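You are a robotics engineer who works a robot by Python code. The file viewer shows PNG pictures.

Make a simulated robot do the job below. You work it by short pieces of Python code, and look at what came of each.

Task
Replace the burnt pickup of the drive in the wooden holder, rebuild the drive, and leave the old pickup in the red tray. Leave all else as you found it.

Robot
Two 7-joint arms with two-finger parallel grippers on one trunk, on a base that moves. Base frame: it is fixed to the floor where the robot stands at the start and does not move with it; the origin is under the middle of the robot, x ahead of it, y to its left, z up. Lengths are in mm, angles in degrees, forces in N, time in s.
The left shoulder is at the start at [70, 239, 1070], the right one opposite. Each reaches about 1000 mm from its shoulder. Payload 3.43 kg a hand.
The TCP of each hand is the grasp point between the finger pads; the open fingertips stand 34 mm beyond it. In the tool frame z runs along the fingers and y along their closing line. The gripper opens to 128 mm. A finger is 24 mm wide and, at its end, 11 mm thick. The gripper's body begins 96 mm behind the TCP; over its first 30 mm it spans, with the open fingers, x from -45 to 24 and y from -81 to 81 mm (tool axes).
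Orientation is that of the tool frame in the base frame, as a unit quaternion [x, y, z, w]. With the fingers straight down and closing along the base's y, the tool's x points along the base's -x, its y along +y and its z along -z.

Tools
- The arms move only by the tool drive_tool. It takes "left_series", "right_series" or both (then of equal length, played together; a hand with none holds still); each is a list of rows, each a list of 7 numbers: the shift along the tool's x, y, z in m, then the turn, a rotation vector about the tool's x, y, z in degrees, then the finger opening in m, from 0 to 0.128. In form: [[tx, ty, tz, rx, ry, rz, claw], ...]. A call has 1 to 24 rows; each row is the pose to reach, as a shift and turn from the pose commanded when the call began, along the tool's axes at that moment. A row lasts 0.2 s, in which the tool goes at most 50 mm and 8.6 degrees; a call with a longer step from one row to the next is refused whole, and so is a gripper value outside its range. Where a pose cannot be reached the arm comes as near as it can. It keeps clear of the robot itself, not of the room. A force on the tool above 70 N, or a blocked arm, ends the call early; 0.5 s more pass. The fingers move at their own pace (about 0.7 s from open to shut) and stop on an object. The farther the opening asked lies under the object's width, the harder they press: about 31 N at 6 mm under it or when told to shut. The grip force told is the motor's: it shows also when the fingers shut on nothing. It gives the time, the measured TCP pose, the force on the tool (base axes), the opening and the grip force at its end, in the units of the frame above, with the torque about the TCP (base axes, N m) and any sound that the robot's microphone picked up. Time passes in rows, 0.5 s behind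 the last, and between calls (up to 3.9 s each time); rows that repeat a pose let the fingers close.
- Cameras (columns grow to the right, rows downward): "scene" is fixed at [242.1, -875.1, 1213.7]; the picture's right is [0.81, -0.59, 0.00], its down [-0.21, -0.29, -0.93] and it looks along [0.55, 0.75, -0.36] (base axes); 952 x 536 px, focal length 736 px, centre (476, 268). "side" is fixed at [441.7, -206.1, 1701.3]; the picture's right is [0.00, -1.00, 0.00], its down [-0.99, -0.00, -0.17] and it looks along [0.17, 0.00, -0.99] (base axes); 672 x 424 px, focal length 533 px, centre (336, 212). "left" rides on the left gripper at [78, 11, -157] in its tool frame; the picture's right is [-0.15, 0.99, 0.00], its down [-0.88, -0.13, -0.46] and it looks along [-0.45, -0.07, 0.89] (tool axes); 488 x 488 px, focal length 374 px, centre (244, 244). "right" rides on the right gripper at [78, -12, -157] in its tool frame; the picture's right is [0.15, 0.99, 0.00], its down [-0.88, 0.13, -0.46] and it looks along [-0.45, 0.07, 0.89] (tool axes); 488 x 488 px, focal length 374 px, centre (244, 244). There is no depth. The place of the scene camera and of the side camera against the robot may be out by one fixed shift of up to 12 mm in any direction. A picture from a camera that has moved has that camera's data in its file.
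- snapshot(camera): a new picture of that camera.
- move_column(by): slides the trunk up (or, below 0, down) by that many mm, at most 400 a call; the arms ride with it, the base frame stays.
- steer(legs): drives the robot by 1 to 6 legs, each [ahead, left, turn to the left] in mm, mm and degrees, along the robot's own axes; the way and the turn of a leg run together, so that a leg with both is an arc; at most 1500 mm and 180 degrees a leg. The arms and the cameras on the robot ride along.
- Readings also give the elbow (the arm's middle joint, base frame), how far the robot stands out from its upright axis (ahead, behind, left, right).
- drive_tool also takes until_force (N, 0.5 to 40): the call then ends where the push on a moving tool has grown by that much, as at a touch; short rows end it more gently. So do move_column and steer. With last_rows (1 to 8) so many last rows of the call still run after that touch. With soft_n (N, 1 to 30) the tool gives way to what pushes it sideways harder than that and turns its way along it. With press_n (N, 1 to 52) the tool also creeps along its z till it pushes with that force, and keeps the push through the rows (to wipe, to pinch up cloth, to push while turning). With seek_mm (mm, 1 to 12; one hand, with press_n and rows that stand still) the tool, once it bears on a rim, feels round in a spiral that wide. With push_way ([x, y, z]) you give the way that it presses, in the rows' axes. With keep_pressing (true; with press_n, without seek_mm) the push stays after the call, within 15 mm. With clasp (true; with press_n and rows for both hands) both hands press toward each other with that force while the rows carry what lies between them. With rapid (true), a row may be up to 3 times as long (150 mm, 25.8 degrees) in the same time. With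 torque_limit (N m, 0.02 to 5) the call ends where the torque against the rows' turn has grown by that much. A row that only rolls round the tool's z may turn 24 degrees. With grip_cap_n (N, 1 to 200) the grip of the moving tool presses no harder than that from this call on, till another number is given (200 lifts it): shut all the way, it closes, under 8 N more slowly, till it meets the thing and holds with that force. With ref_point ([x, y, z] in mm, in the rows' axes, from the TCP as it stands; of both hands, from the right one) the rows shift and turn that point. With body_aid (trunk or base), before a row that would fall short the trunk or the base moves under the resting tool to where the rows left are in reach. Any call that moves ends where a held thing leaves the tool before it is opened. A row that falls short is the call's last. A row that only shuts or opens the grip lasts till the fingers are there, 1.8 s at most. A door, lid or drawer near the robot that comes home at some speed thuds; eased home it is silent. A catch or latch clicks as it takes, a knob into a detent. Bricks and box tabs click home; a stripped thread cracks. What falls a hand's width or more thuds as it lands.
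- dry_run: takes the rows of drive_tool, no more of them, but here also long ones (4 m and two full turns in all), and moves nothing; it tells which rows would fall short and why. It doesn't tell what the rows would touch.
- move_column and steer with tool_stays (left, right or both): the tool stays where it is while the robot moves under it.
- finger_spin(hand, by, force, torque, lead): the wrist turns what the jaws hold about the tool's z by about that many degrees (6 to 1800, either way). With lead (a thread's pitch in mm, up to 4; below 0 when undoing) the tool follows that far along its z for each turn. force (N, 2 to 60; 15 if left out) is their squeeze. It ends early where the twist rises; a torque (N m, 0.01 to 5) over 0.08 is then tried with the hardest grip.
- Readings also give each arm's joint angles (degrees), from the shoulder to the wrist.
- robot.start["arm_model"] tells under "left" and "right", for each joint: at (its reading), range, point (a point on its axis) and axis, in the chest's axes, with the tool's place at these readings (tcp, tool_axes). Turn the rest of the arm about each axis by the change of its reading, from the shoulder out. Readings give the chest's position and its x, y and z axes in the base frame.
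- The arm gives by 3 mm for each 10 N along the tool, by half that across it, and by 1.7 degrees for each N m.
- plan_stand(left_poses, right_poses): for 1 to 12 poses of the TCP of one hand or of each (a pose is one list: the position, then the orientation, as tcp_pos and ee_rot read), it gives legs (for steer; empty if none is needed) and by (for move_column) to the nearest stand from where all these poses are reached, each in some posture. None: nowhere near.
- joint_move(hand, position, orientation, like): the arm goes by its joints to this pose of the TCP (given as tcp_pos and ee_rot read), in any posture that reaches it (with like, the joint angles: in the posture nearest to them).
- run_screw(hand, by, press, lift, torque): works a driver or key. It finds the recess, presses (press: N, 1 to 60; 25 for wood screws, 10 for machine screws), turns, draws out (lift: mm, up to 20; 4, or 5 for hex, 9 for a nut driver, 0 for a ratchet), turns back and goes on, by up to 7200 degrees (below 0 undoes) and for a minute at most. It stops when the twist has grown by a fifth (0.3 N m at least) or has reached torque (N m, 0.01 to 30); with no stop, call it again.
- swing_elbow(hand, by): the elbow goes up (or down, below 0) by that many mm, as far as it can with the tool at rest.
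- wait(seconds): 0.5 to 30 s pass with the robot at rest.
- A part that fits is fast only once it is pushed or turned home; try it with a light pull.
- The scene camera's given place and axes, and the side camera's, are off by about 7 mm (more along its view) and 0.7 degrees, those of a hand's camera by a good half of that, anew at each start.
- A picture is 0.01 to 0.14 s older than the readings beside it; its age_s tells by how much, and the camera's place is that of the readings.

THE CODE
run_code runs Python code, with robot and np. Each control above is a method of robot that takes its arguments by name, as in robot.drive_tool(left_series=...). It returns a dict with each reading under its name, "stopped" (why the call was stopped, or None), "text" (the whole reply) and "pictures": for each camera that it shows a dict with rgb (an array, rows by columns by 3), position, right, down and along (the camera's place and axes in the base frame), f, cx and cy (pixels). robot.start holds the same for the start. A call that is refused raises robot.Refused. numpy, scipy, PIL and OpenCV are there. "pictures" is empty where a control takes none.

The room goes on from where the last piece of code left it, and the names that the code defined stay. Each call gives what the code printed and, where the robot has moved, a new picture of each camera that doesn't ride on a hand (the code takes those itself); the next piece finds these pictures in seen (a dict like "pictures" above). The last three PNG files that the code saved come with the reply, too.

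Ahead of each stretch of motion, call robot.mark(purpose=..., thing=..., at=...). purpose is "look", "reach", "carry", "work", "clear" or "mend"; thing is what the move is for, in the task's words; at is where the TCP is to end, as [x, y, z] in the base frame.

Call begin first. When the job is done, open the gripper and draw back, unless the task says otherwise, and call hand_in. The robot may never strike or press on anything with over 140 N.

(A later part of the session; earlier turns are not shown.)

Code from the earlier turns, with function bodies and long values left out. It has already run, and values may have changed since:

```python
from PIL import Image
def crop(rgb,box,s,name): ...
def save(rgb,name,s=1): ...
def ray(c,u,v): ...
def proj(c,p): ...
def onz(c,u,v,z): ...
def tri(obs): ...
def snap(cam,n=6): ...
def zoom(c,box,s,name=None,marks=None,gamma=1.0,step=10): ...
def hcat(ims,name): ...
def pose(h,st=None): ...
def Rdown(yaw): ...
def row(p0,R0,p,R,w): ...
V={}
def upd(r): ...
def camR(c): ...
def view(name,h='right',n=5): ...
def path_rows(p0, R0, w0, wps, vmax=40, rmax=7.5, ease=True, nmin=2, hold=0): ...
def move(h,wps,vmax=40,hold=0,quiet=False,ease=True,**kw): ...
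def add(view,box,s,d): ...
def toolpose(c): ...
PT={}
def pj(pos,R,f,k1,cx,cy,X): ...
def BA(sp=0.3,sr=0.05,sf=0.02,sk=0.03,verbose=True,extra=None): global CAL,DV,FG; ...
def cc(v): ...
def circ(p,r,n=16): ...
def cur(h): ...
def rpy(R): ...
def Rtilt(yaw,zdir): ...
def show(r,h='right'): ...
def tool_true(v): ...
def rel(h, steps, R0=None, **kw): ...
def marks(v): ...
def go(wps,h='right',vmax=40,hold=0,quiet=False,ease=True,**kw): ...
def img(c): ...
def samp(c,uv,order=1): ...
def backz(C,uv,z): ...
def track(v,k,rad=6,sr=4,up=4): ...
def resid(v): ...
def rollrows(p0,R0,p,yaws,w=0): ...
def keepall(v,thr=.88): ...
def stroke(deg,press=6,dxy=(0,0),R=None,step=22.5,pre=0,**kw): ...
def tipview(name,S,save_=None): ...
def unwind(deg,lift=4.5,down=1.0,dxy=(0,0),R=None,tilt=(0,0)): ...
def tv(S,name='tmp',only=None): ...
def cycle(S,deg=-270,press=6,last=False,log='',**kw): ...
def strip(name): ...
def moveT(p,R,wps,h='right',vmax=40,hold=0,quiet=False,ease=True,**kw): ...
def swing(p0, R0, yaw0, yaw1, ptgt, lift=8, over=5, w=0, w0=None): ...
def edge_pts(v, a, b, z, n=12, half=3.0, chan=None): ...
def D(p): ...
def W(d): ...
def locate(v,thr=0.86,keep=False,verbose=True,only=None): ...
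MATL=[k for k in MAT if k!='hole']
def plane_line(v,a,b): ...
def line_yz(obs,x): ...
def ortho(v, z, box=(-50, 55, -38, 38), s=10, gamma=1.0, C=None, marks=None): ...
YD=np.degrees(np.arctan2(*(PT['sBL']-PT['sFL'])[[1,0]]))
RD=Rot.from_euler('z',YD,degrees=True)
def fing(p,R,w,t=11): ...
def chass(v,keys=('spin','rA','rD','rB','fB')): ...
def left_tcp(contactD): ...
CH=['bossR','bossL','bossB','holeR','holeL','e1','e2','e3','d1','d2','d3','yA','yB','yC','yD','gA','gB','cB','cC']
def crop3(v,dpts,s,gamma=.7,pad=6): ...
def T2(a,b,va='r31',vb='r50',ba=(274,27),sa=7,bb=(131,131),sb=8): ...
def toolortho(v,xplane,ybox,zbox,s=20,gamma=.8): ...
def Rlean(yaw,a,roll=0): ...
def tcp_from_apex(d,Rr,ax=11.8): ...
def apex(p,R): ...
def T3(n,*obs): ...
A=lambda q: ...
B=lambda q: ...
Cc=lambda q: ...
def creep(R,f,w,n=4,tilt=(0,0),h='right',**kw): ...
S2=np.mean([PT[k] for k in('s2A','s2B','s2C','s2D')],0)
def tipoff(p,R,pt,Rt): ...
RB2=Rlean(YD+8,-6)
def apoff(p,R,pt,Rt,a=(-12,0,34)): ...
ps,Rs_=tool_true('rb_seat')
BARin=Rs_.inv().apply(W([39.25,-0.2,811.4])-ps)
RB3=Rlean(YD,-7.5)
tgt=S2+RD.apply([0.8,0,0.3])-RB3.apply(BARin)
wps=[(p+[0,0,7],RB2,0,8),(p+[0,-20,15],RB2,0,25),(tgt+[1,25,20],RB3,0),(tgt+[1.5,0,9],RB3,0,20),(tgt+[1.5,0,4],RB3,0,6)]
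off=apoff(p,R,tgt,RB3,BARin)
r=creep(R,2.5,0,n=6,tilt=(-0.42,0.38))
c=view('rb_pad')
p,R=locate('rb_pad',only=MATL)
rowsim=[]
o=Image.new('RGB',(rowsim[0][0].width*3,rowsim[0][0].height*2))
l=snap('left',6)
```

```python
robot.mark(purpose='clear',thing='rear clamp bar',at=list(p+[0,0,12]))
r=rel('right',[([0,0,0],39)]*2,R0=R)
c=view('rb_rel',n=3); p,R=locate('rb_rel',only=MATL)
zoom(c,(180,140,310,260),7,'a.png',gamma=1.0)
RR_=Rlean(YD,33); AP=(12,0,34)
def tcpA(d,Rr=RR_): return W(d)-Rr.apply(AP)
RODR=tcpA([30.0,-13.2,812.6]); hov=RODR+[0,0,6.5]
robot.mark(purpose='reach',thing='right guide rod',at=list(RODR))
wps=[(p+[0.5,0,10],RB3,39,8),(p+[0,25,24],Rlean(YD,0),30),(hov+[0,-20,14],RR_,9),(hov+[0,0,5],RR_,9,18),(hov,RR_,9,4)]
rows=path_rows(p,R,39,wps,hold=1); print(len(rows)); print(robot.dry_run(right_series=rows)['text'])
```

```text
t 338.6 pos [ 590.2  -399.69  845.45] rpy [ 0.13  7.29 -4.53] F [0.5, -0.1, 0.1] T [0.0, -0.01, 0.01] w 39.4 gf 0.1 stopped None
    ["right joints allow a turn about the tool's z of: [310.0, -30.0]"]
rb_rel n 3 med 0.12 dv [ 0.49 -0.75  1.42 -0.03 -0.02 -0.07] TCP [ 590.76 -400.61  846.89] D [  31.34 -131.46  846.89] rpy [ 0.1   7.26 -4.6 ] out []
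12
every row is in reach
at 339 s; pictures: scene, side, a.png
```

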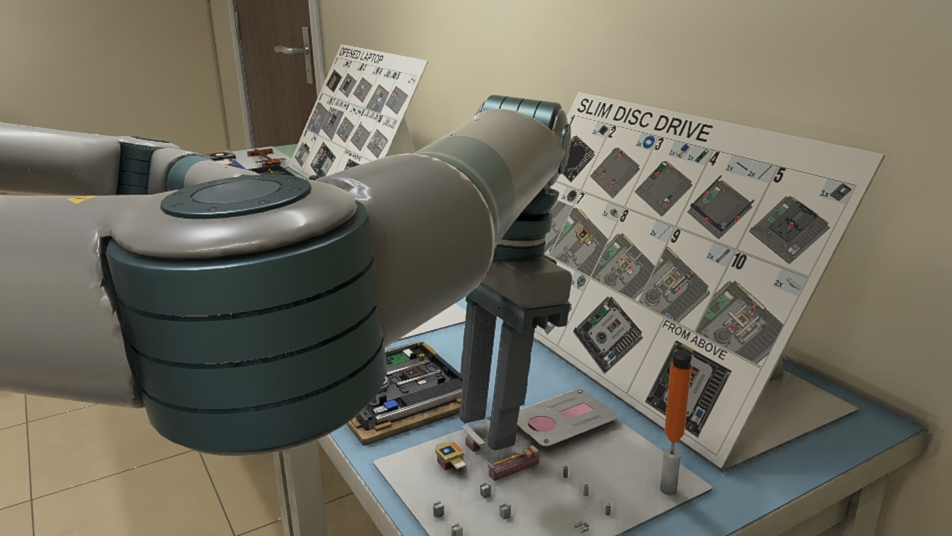

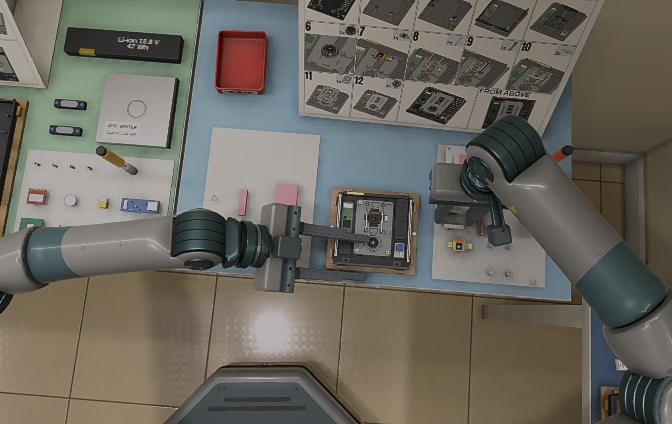

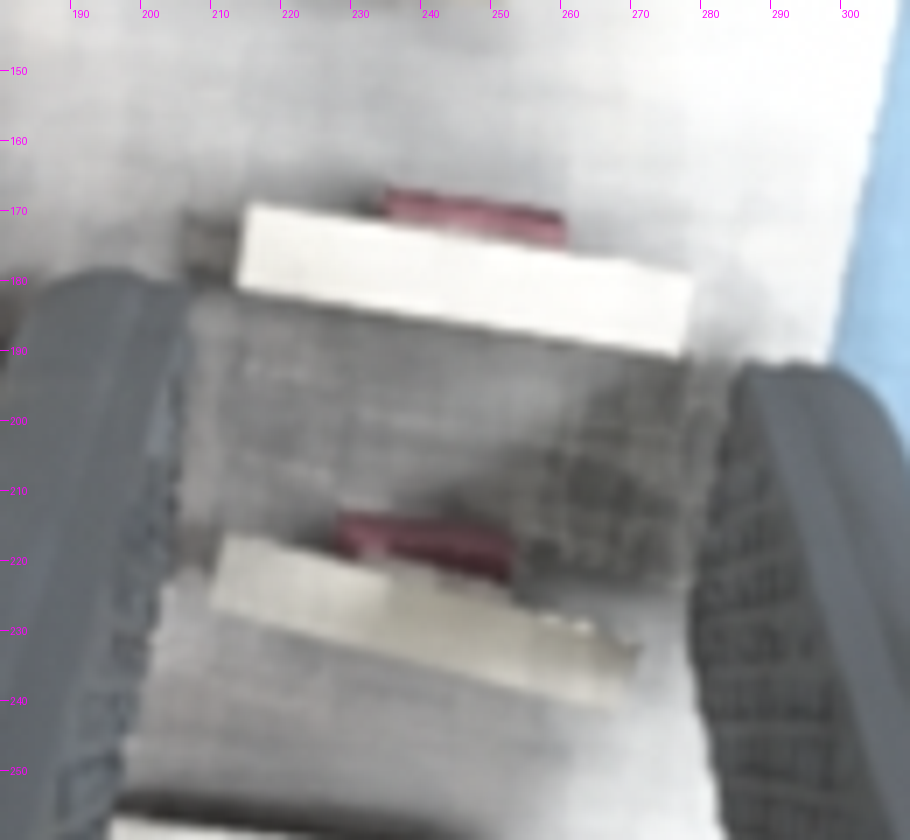

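```python
r=moveT(p,R,wps,hold=1); print(r['left_ft_force'])
c=view('r68'); p,R=locate('r68',only=CH); chass('r68'); print('off',apoff(p,R,RODR,RR_,AP))
zoom(c,(130,60,380,260),5.5,'a.png',gamma=.7,marks=[proj(cc('r68'),PT[k]) for k in CH])
l=snap('left',4); zoom(l['f32'][::-1,::-1],(55,260,195,340),10,'b.png',gamma=.7)
```

```text
t 341.1 pos [ 590.65 -283.41  854.15] rpy [  0.15 -32.57  -4.97] F [0.4, 0.5, 0.2] T [0.01, -0.01, -0.02] w 10.8 gf 0.1 stopped None
    ["right joints allow a turn about the tool's z of: [300.0, -80.0]"]
[0.0, 0.2, 24.6]
r68 n 8 med 0.35 dv [ 0.38  0.58 -0.28 -0.04 -0.01  0.16] TCP [ 591.05 -282.49  853.9 ] D [ 21.69 -13.73 853.9 ] rpy [  0.11 -32.59  -4.78] out ['bossL', 'yB']
   chassis: spin [-1.28  0.29] rD [ 3.99 -0.31]
off [-0.11 -0.46  6.19]
at 341 s; pictures: scene, side, a.png, b.png
```

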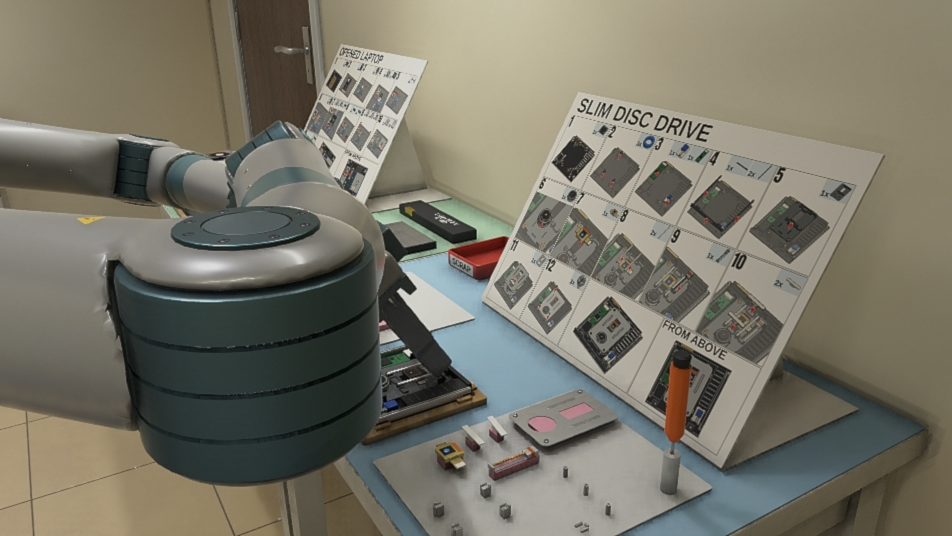

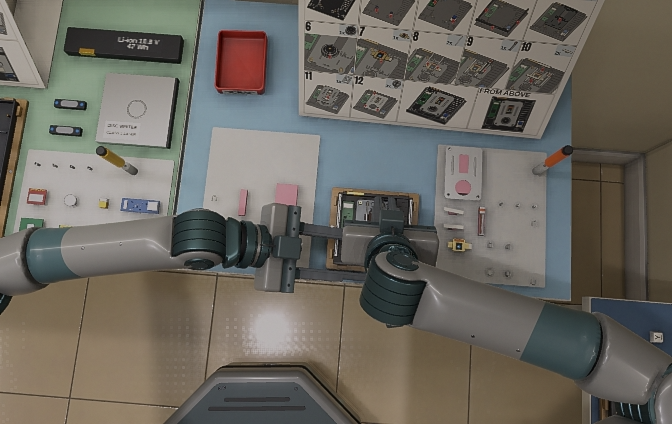

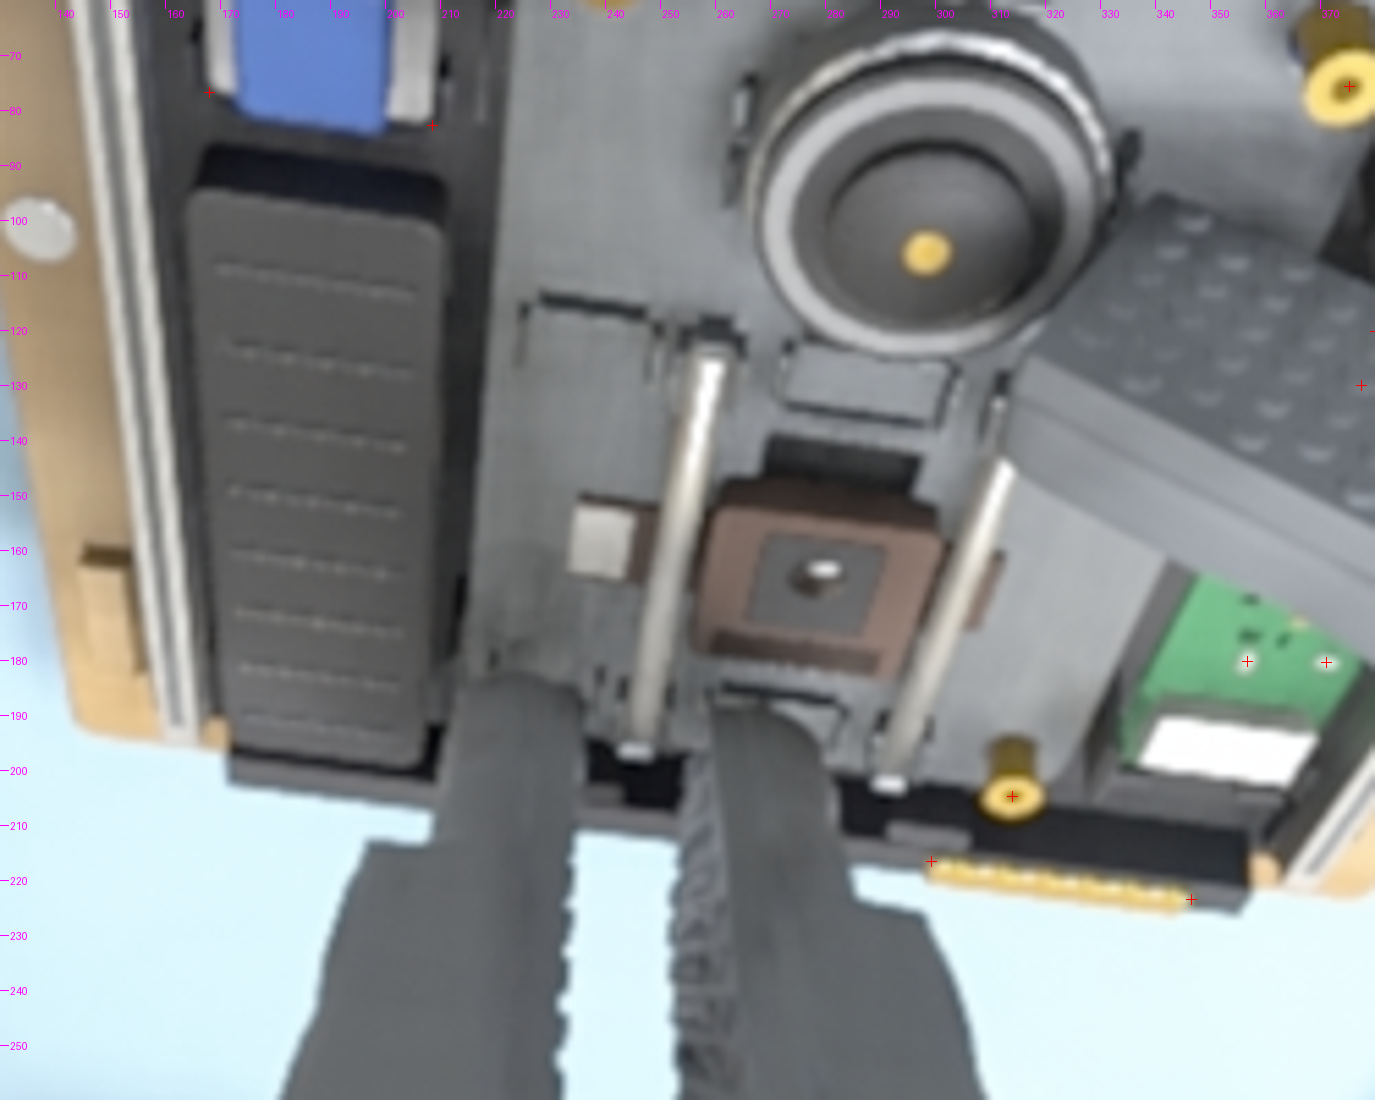

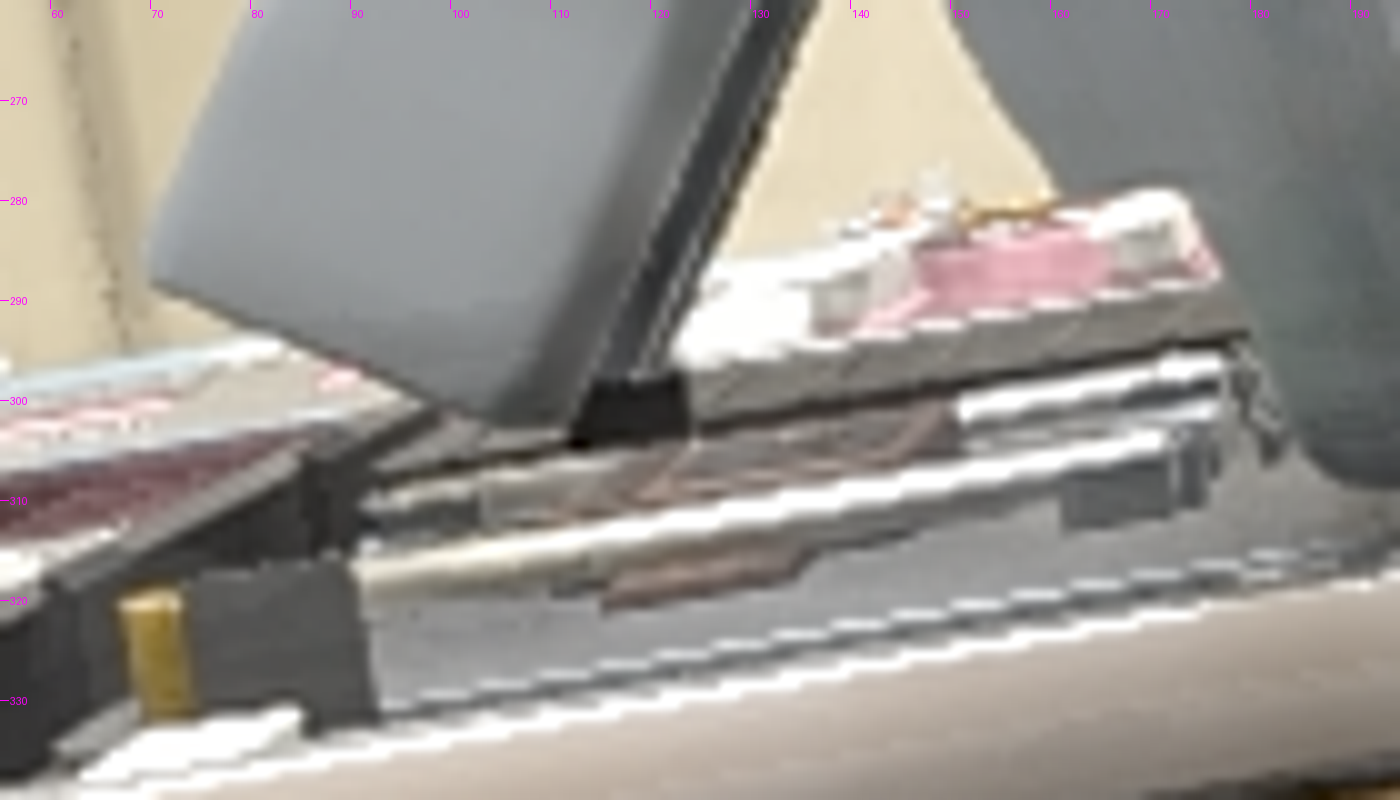

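```python
def prof_y(v,x0,x1,y0,z,half=4.0):
    ys=np.arange(y0-half,y0+half,.05); out=[]
    for x in np.linspace(x0,x1,9):
        uv=proj(cc(v),np.array([W([x,y,z]) for y in ys])); out.append(samp(V[v],uv,3).mean(1))
    return ys,np.mean(out,0)
def rod_y(v,x0,x1,y0,z):
    ys,pr=prof_y(v,x0,x1,y0,z); g=np.gradient(pr)
    m=abs(ys-y0)<2.6
    a=ys[m][g[m].argmax()];b=ys[m][g[m].argmin()]
    return round((a+b)/2,2),round(b-a,2)
for v in('r51','r56','r58','r62','r68','r31'):
    print(v,D(cc(v)['position']).round(0),[rod_y(v,x0,x1,y0,814.6) for y0 in(-13.2,12.8) for x0,x1 in((0,6),(28,33))])
hcat([ortho('r68',814.6,box=(-14,50,-22,20),s=16,gamma=.9),ortho('r68',816.3,box=(-14,50,-22,20),s=16,gamma=.9)],'a.png')
```

```text
r51 [  5.  85. 984.] [(np.float64(-13.9), np.float64(2.1)), (np.float64(-13.75), np.float64(1.8)), (np.float64(12.28), np.float64(1.95)), (np.float64(12.43), np.float64(1.35))]
r56 [  6.  83. 985.] [(np.float64(-13.8), np.float64(2.0)), (np.float64(-13.57), np.float64(1.45)), (np.float64(12.38), np.float64(2.25)), (np.float64(12.48), np.float64(1.25))]
r58 [ -70.  -10. 1007.] [(np.float64(-13.12), np.float64(1.25)), (np.float64(-13.45), np.float64(1.6)), (np.float64(12.78), np.float64(1.15)), (np.float64(12.75), np.float64(1.6))]
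r62 [ -39.  -22. 1009.] [(np.float64(-13.27), np.float64(1.85)), (np.float64(-13.5), np.float64(3.0)), (np.float64(12.73), np.float64(1.65)), (np.float64(12.65), np.float64(3.4))]
r68 [-121.  -24.  945.] [(np.float64(-12.97), np.float64(1.35)), (np.float64(-12.87), np.float64(2.75)), (np.float64(13.0), np.float64(1.3)), (np.float64(12.83), np.float64(2.85))]
r31 [  -6.  -87. 1023.] [(np.float64(-12.9), np.float64(1.6)), (np.float64(-12.77), np.float64(1.15)), (np.float64(13.25), np.float64(2.0)), (np.float64(13.2), np.float64(1.2))]
at 341 s; pictures: a.png
```

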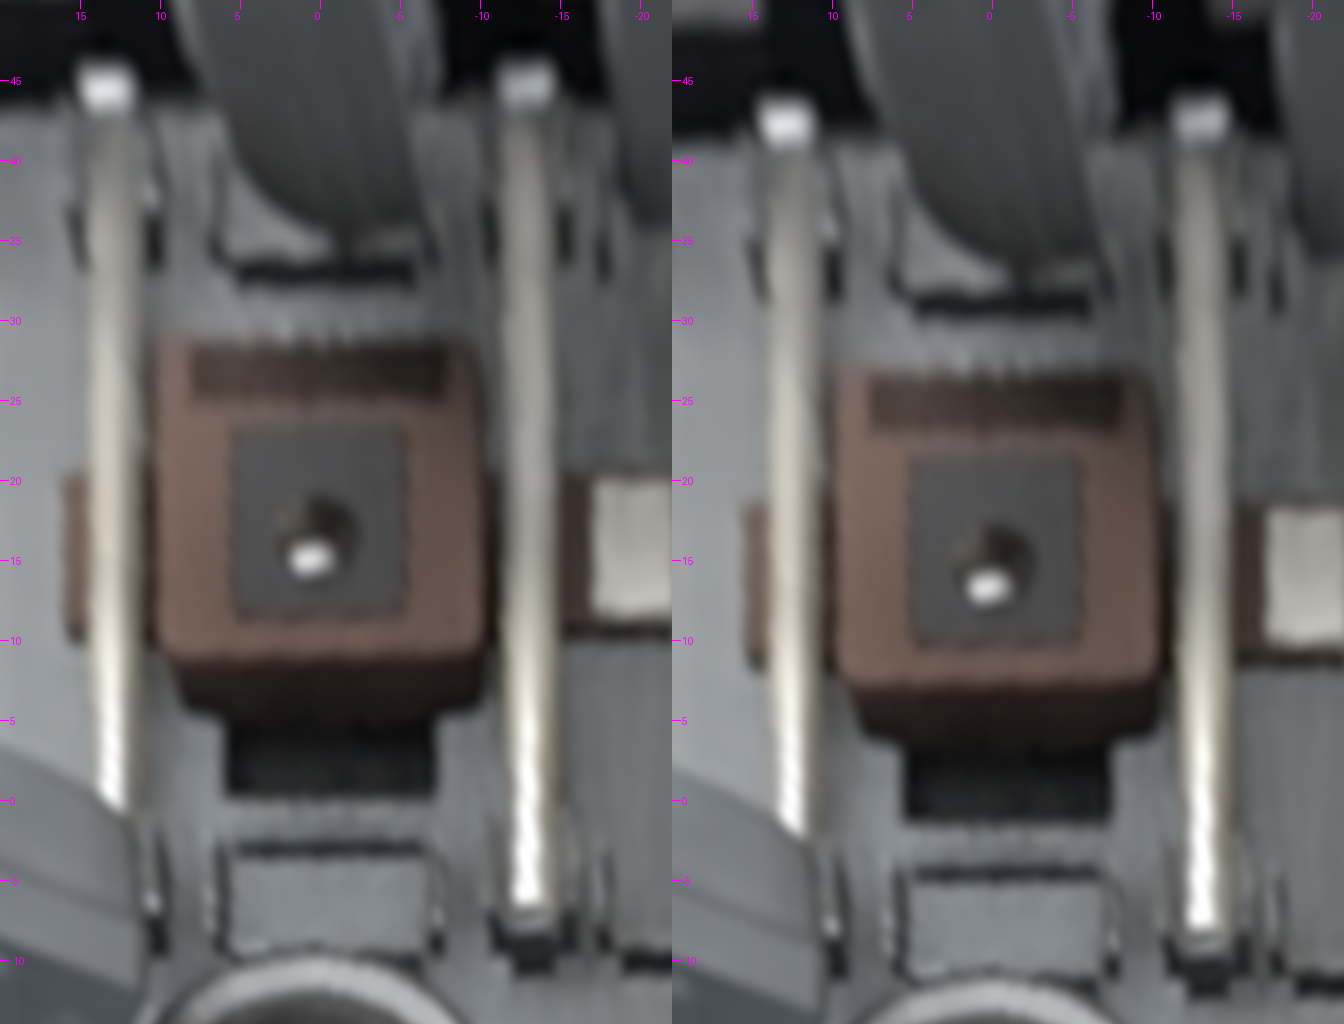

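```python
add('r68',(130,60),5.5,dict(bossB=(1012,797),bossL=(1346,89),cB=(1247,661),cC=(1326,662)) if False else {})
RODR=tcpA([29.9,-13.0,812.6])
o=apoff(p,R,RODR,RR_,AP)
r=creep(R,3,9,n=6,tilt=(-o[0]/o[2],-o[1]/o[2]))
c=view('r69'); p,R=locate('r69',only=CH); chass('r69'); print('off',apoff(p,R,RODR,RR_,AP))
l=snap('left',4)
hcat([zoom(c,(205,110,315,220),7,gamma=.7),zoom(l['f32'][::-1,::-1],(75,270,175,340),8,gamma=.7)],'a.png')
```

```text
t 342.7 pos [ 591.42 -282.17  847.33] rpy [  0.16 -32.49  -4.88] F [-0.3, -0.6, 0.6] T [0.01, 0.02, 0.01] w 10.8 gf 0.0 stopped None
    ["right joints allow a turn about the tool's z of: [300.0, -80.0]"]
r69 n 7 med 0.38 dv [-0.76 -0.08 -0.02 -0.04  0.01  0.06] TCP [ 590.64 -282.15  847.28] D [ 21.26 -13.43 847.28] rpy [  0.11 -32.48  -4.79] out []
   chassis: spin [-1.09  0.29] rD [ 3.97 -0.83]
off [-0.51 -0.36 -0.44]
at 343 s; pictures: scene, side, a.png
```

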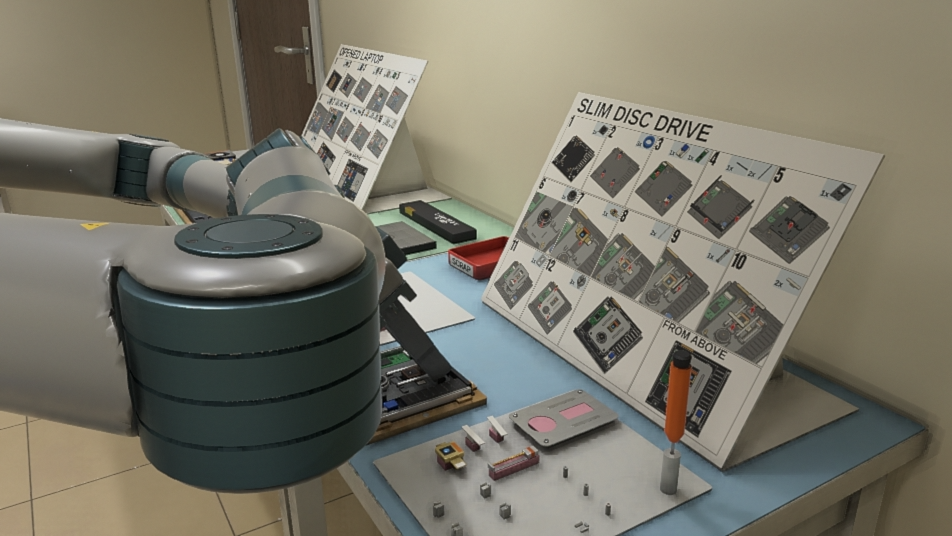

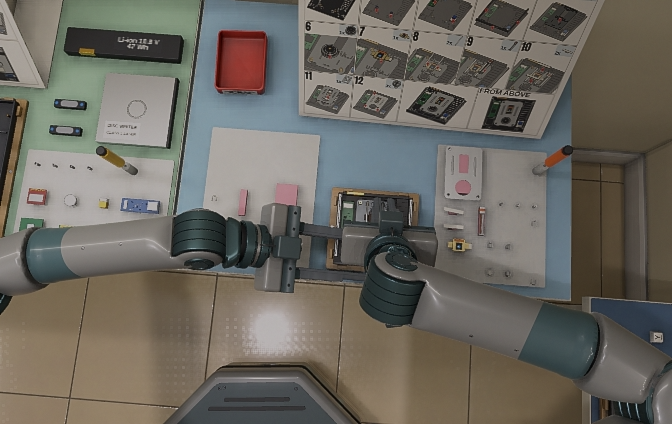

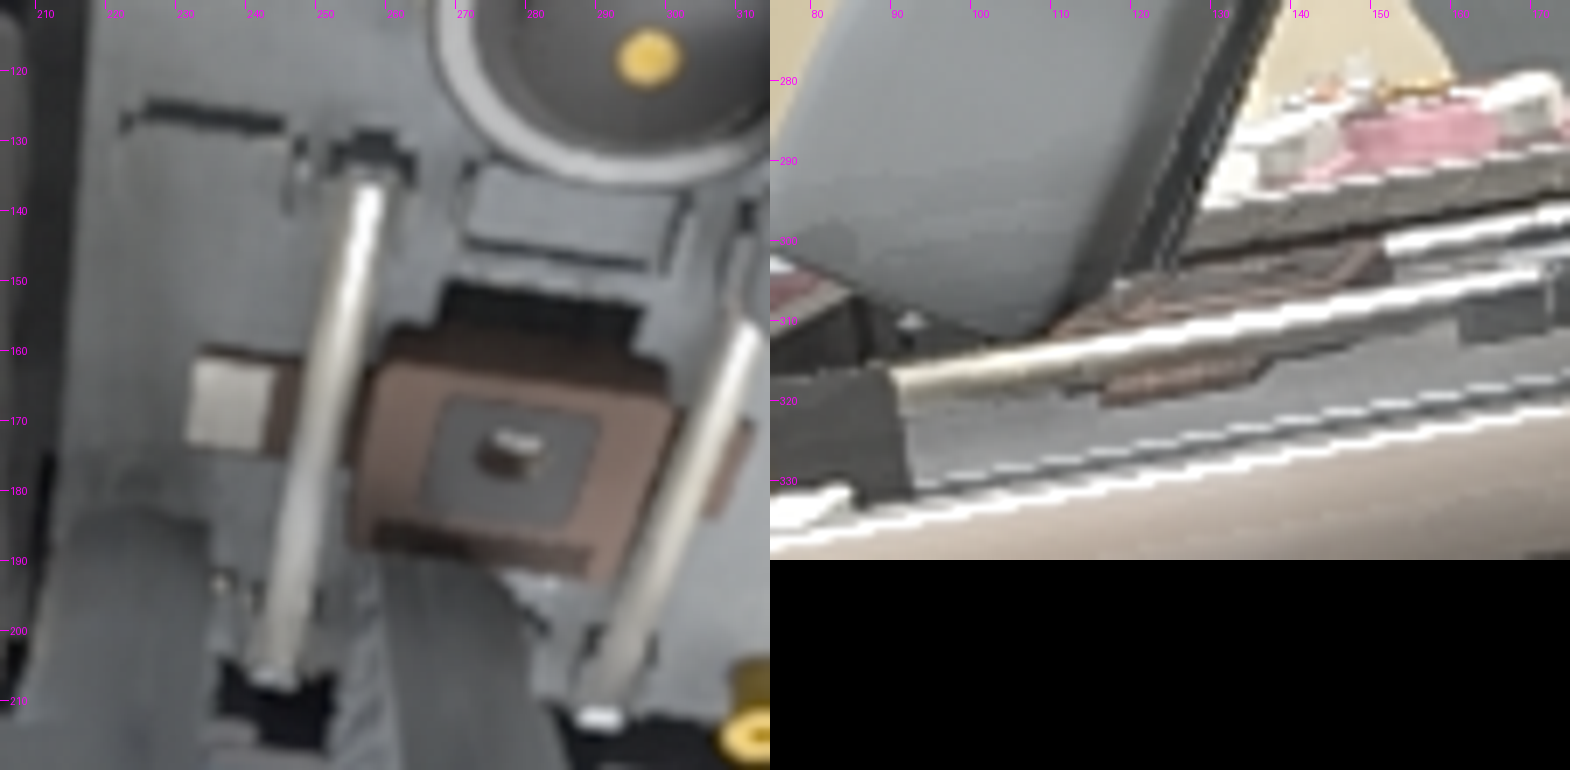

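```python
r=rel('right',[([0,0,0],0)]*4,R0=R,grip_cap_n=12)
c=view('rr_seat'); p,R=locate('rr_seat',only=CH); print('off',apoff(p,R,RODR,RR_,AP),r.get('right_mean force'))
im0=zoom(c,(205,110,315,220),7,gamma=.7)
if r['right_grip_width']>0.8 and abs(r['right_torque'][2])<.12:
    robot.mark(purpose='work',thing='right guide rod',at=list(p+[0,0,6]))
    r=rel('right',[([0.3,0,z],0) for z in (2,4,6)],R0=R,until_force=6)
    c=view('r70'); p,R=locate('r70',only=CH); chass('r70'); print('off',apoff(p,R,RODR,RR_,AP))
l=snap('left',4)
hcat([im0,zoom(c,(205,110,315,220),7,gamma=.7)],'a.png'); zoom(l['f32'][::-1,::-1],(55,260,195,340),9,'b.png',gamma=.7)
```

```text
t 343.8 pos [ 591.56 -281.79  847.17] rpy [  0.12 -32.58  -4.88] F [0.6, -0.1, 1.1] T [0.02, 0.0, -0.03] w 2.1 gf 12.8 stopped None
    ["right joints allow a turn about the tool's z of: [300.0, -80.0]"]
rr_seat n 7 med 0.43 dv [-0.74 -0.02 -0.18 -0.04  0.    0.03] TCP [ 590.82 -281.79  846.99] D [ 21.41 -13.06 846.99] rpy [  0.07 -32.59  -4.82] out []
off [-0.29 -0.01 -0.72] [-0.35, -0.16, 0.49]
t 344.9 pos [ 591.63 -282.21  854.64] rpy [  0.11 -32.69  -4.88] F [-0.1, 0.5, -0.2] T [-0.01, 0.01, 0.02] w 2.1 gf 13.5 stopped None
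    ["right joints allow a turn about the tool's z of: [300.0, -80.0]"]
r70 n 8 med 0.38 dv [ 0.53  0.16 -0.72 -0.06  0.02  0.07] TCP [ 592.13 -281.96  853.87] D [ 22.72 -13.11 853.87] rpy [  0.04 -32.68  -4.77] out []
   chassis: spin [-1.09  0.37]
off [ 1.08 -0.08  6.18]
at 345 s; pictures: scene, side, a.png, b.png
```

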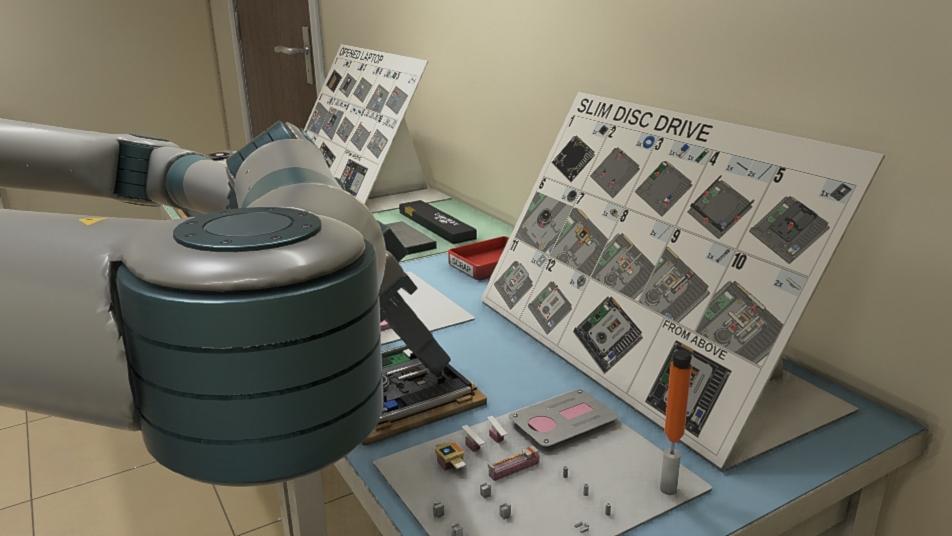

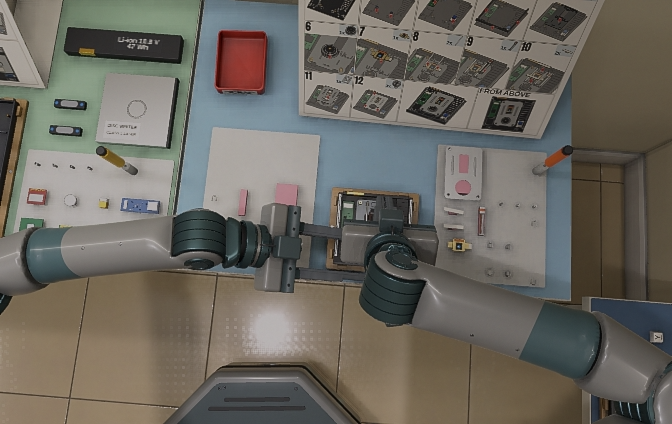

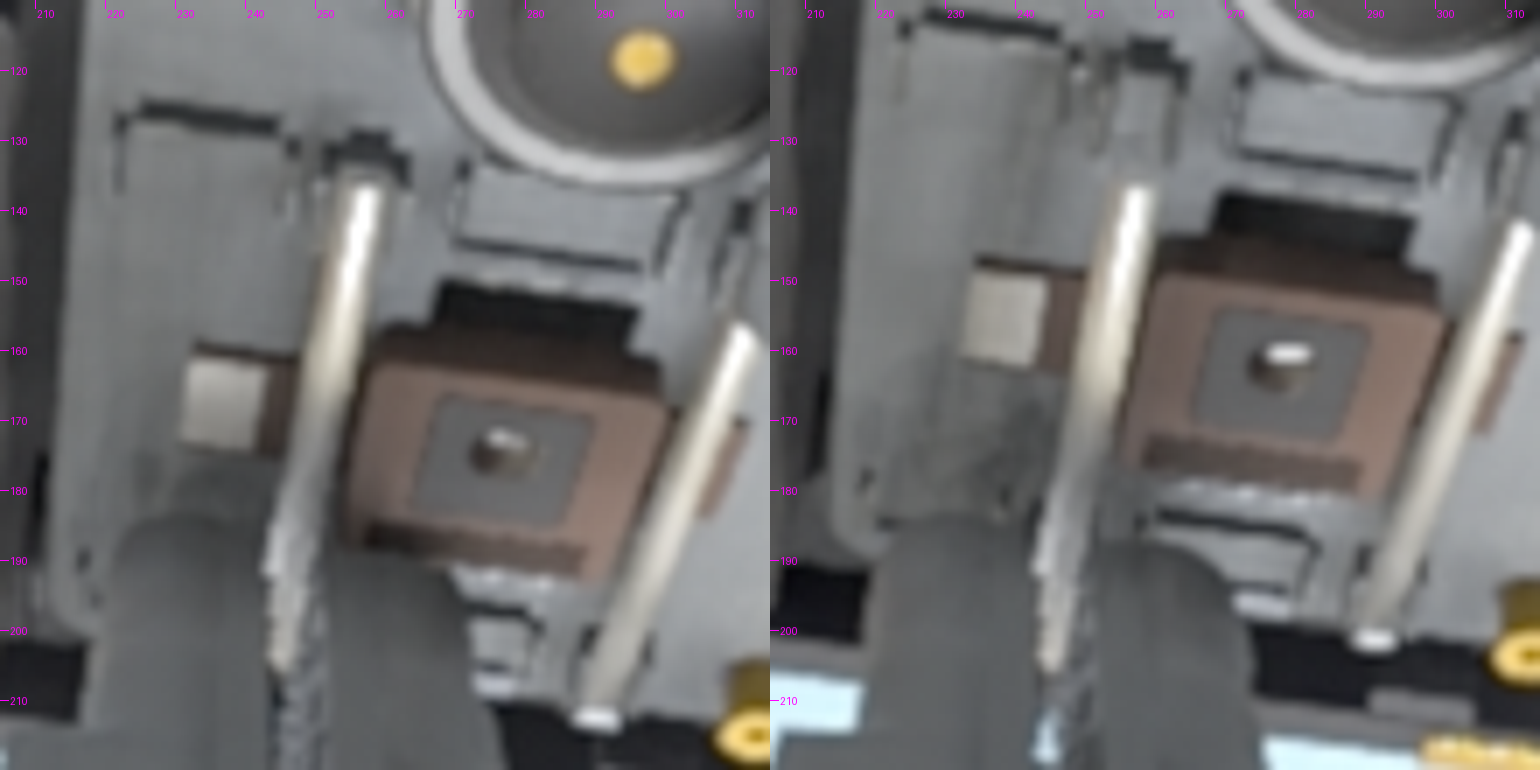

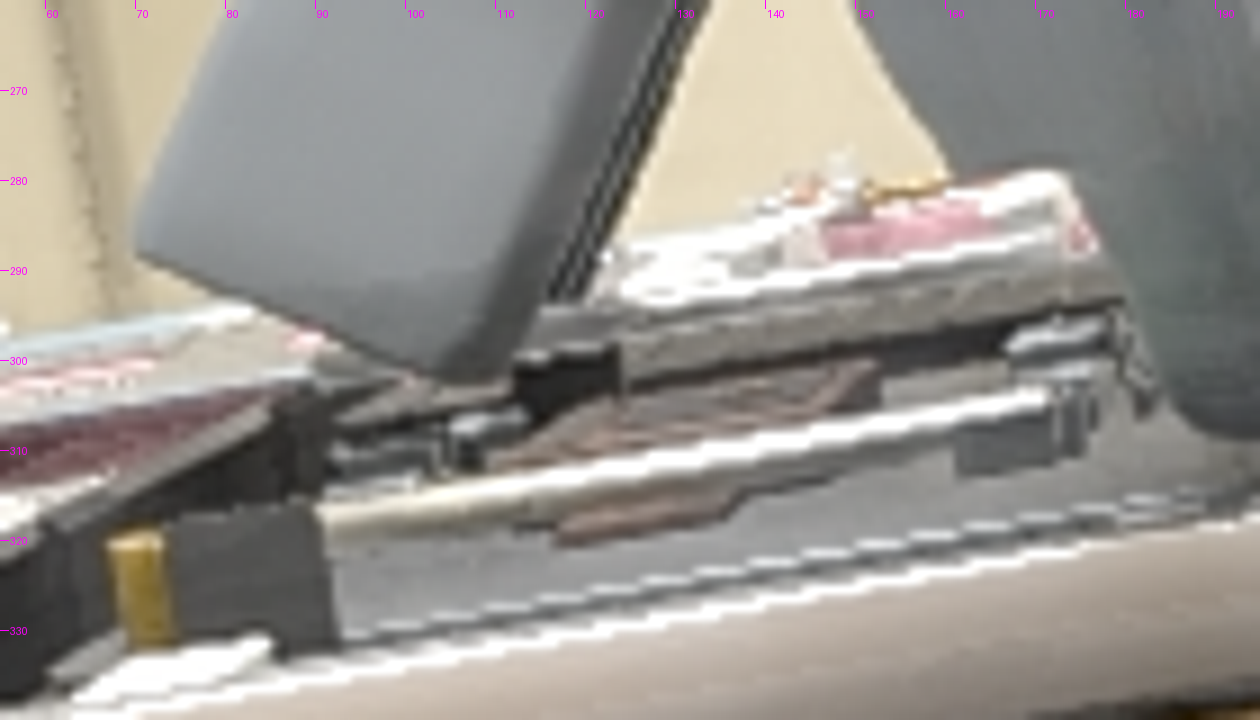

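```python
ps,Rs_=tool_true('rr_seat')
RODin=Rs_.inv().apply(W([17.1,-13.0,814.6])-ps); RRS=Rs_
tgt=W([-36.1,-226.0,811.0])-RRS.apply(RODin); print(tgt)
robot.mark(purpose='carry',thing='right guide rod',at=list(tgt))
wps=[(p+[0,-4,9],RRS,0,10),(p+[-4,-35,16],RRS,0,28),(tgt+[5,25,22],RRS,0),(tgt+[1,0,12],RRS,0,20),(tgt+[1,0.5,7],RRS,0,6)]
print(robot.dry_run(right_series=path_rows(p,R,0,wps))['text'])
r=moveT(p,R,wps,hold=1)
c=view('r71'); p,R=locate('r71',only=MATL); print('off',apoff(p,R,tgt,RRS,RODin))
save(c['rgb'],'a.png',2)
```

```text
[ 519.9  -489.57  843.39]
every row is in reach
t 347.3 pos [ 520.31 -488.65  849.68] rpy [  0.15 -32.74  -4.85] F [-0.3, -0.8, -0.7] T [-0.02, -0.02, 0.02] w 2.1 gf 13.0 stopped None
    ["right joints allow a turn about the tool's z of: [300.0, -40.0]"]
r71 n 3 med 0.28 dv [ 0.56 -0.27  0.32  0.06  0.04  0.04] TCP [ 520.81 -488.71  849.88] D [ -30.96 -225.12  849.88] rpy [  0.22 -32.69  -4.85] out []
off [0.89 1.   6.49]
at 347 s; pictures: scene, side, a.png
```

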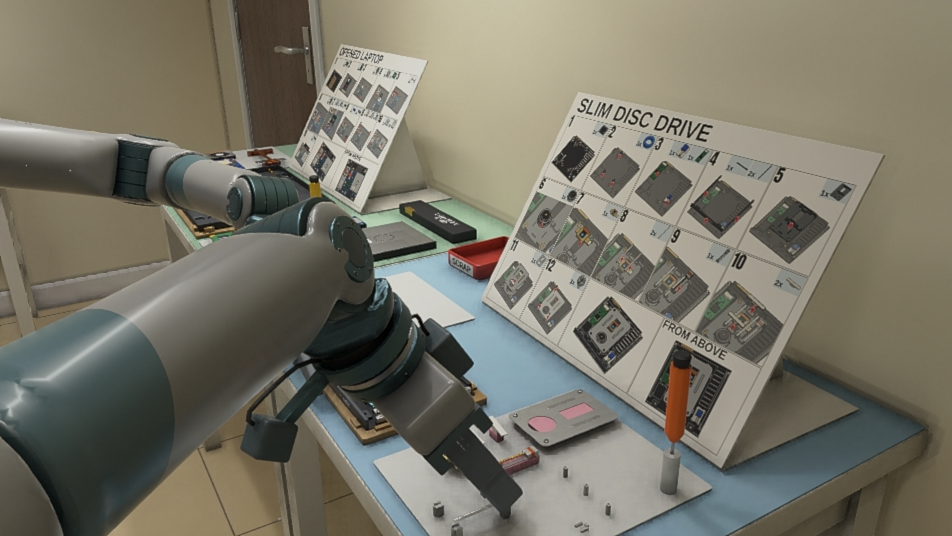

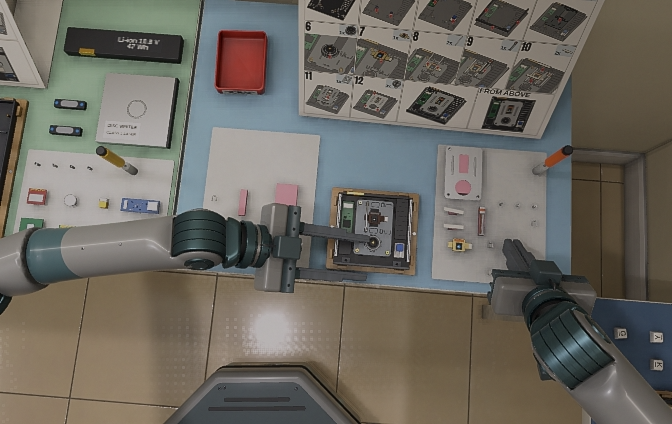

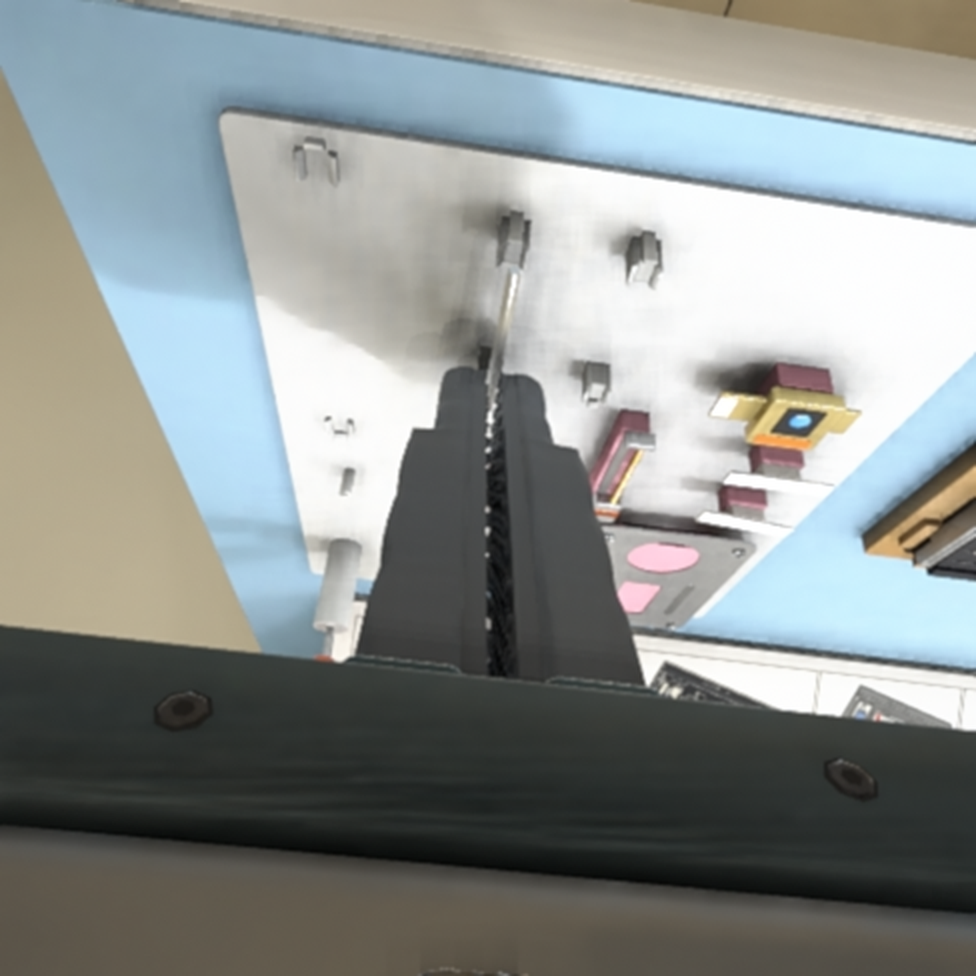

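```python
def restpts(yc):
    P_=[]
    for x in(-61.3,-55,-17,-10.7):
        for dy in(-1.75,1.75): P_.append(W([x,yc+dy,809.5]))
    return P_
C=cc('r71')
mk=[proj(C,q) for q in restpts(-226)+restpts(-195.9)]
zoom(c,(225,95,345,215),10,'a.png',marks=mk,gamma=1.2)
zoom(c,(90,40,440,300),4,'b.png',marks=[proj(C,PT[k]) for k in MATL],gamma=1.2)
hcat([ortho('r71',809.5,box=(-74,-4,-234,-188),s=12,gamma=1.2),ortho('r61',809.5,box=(-74,-4,-234,-188),s=12,gamma=1.6)],'c.png')
```

```text
at 347 s; pictures: a.png, b.png, c.png
```

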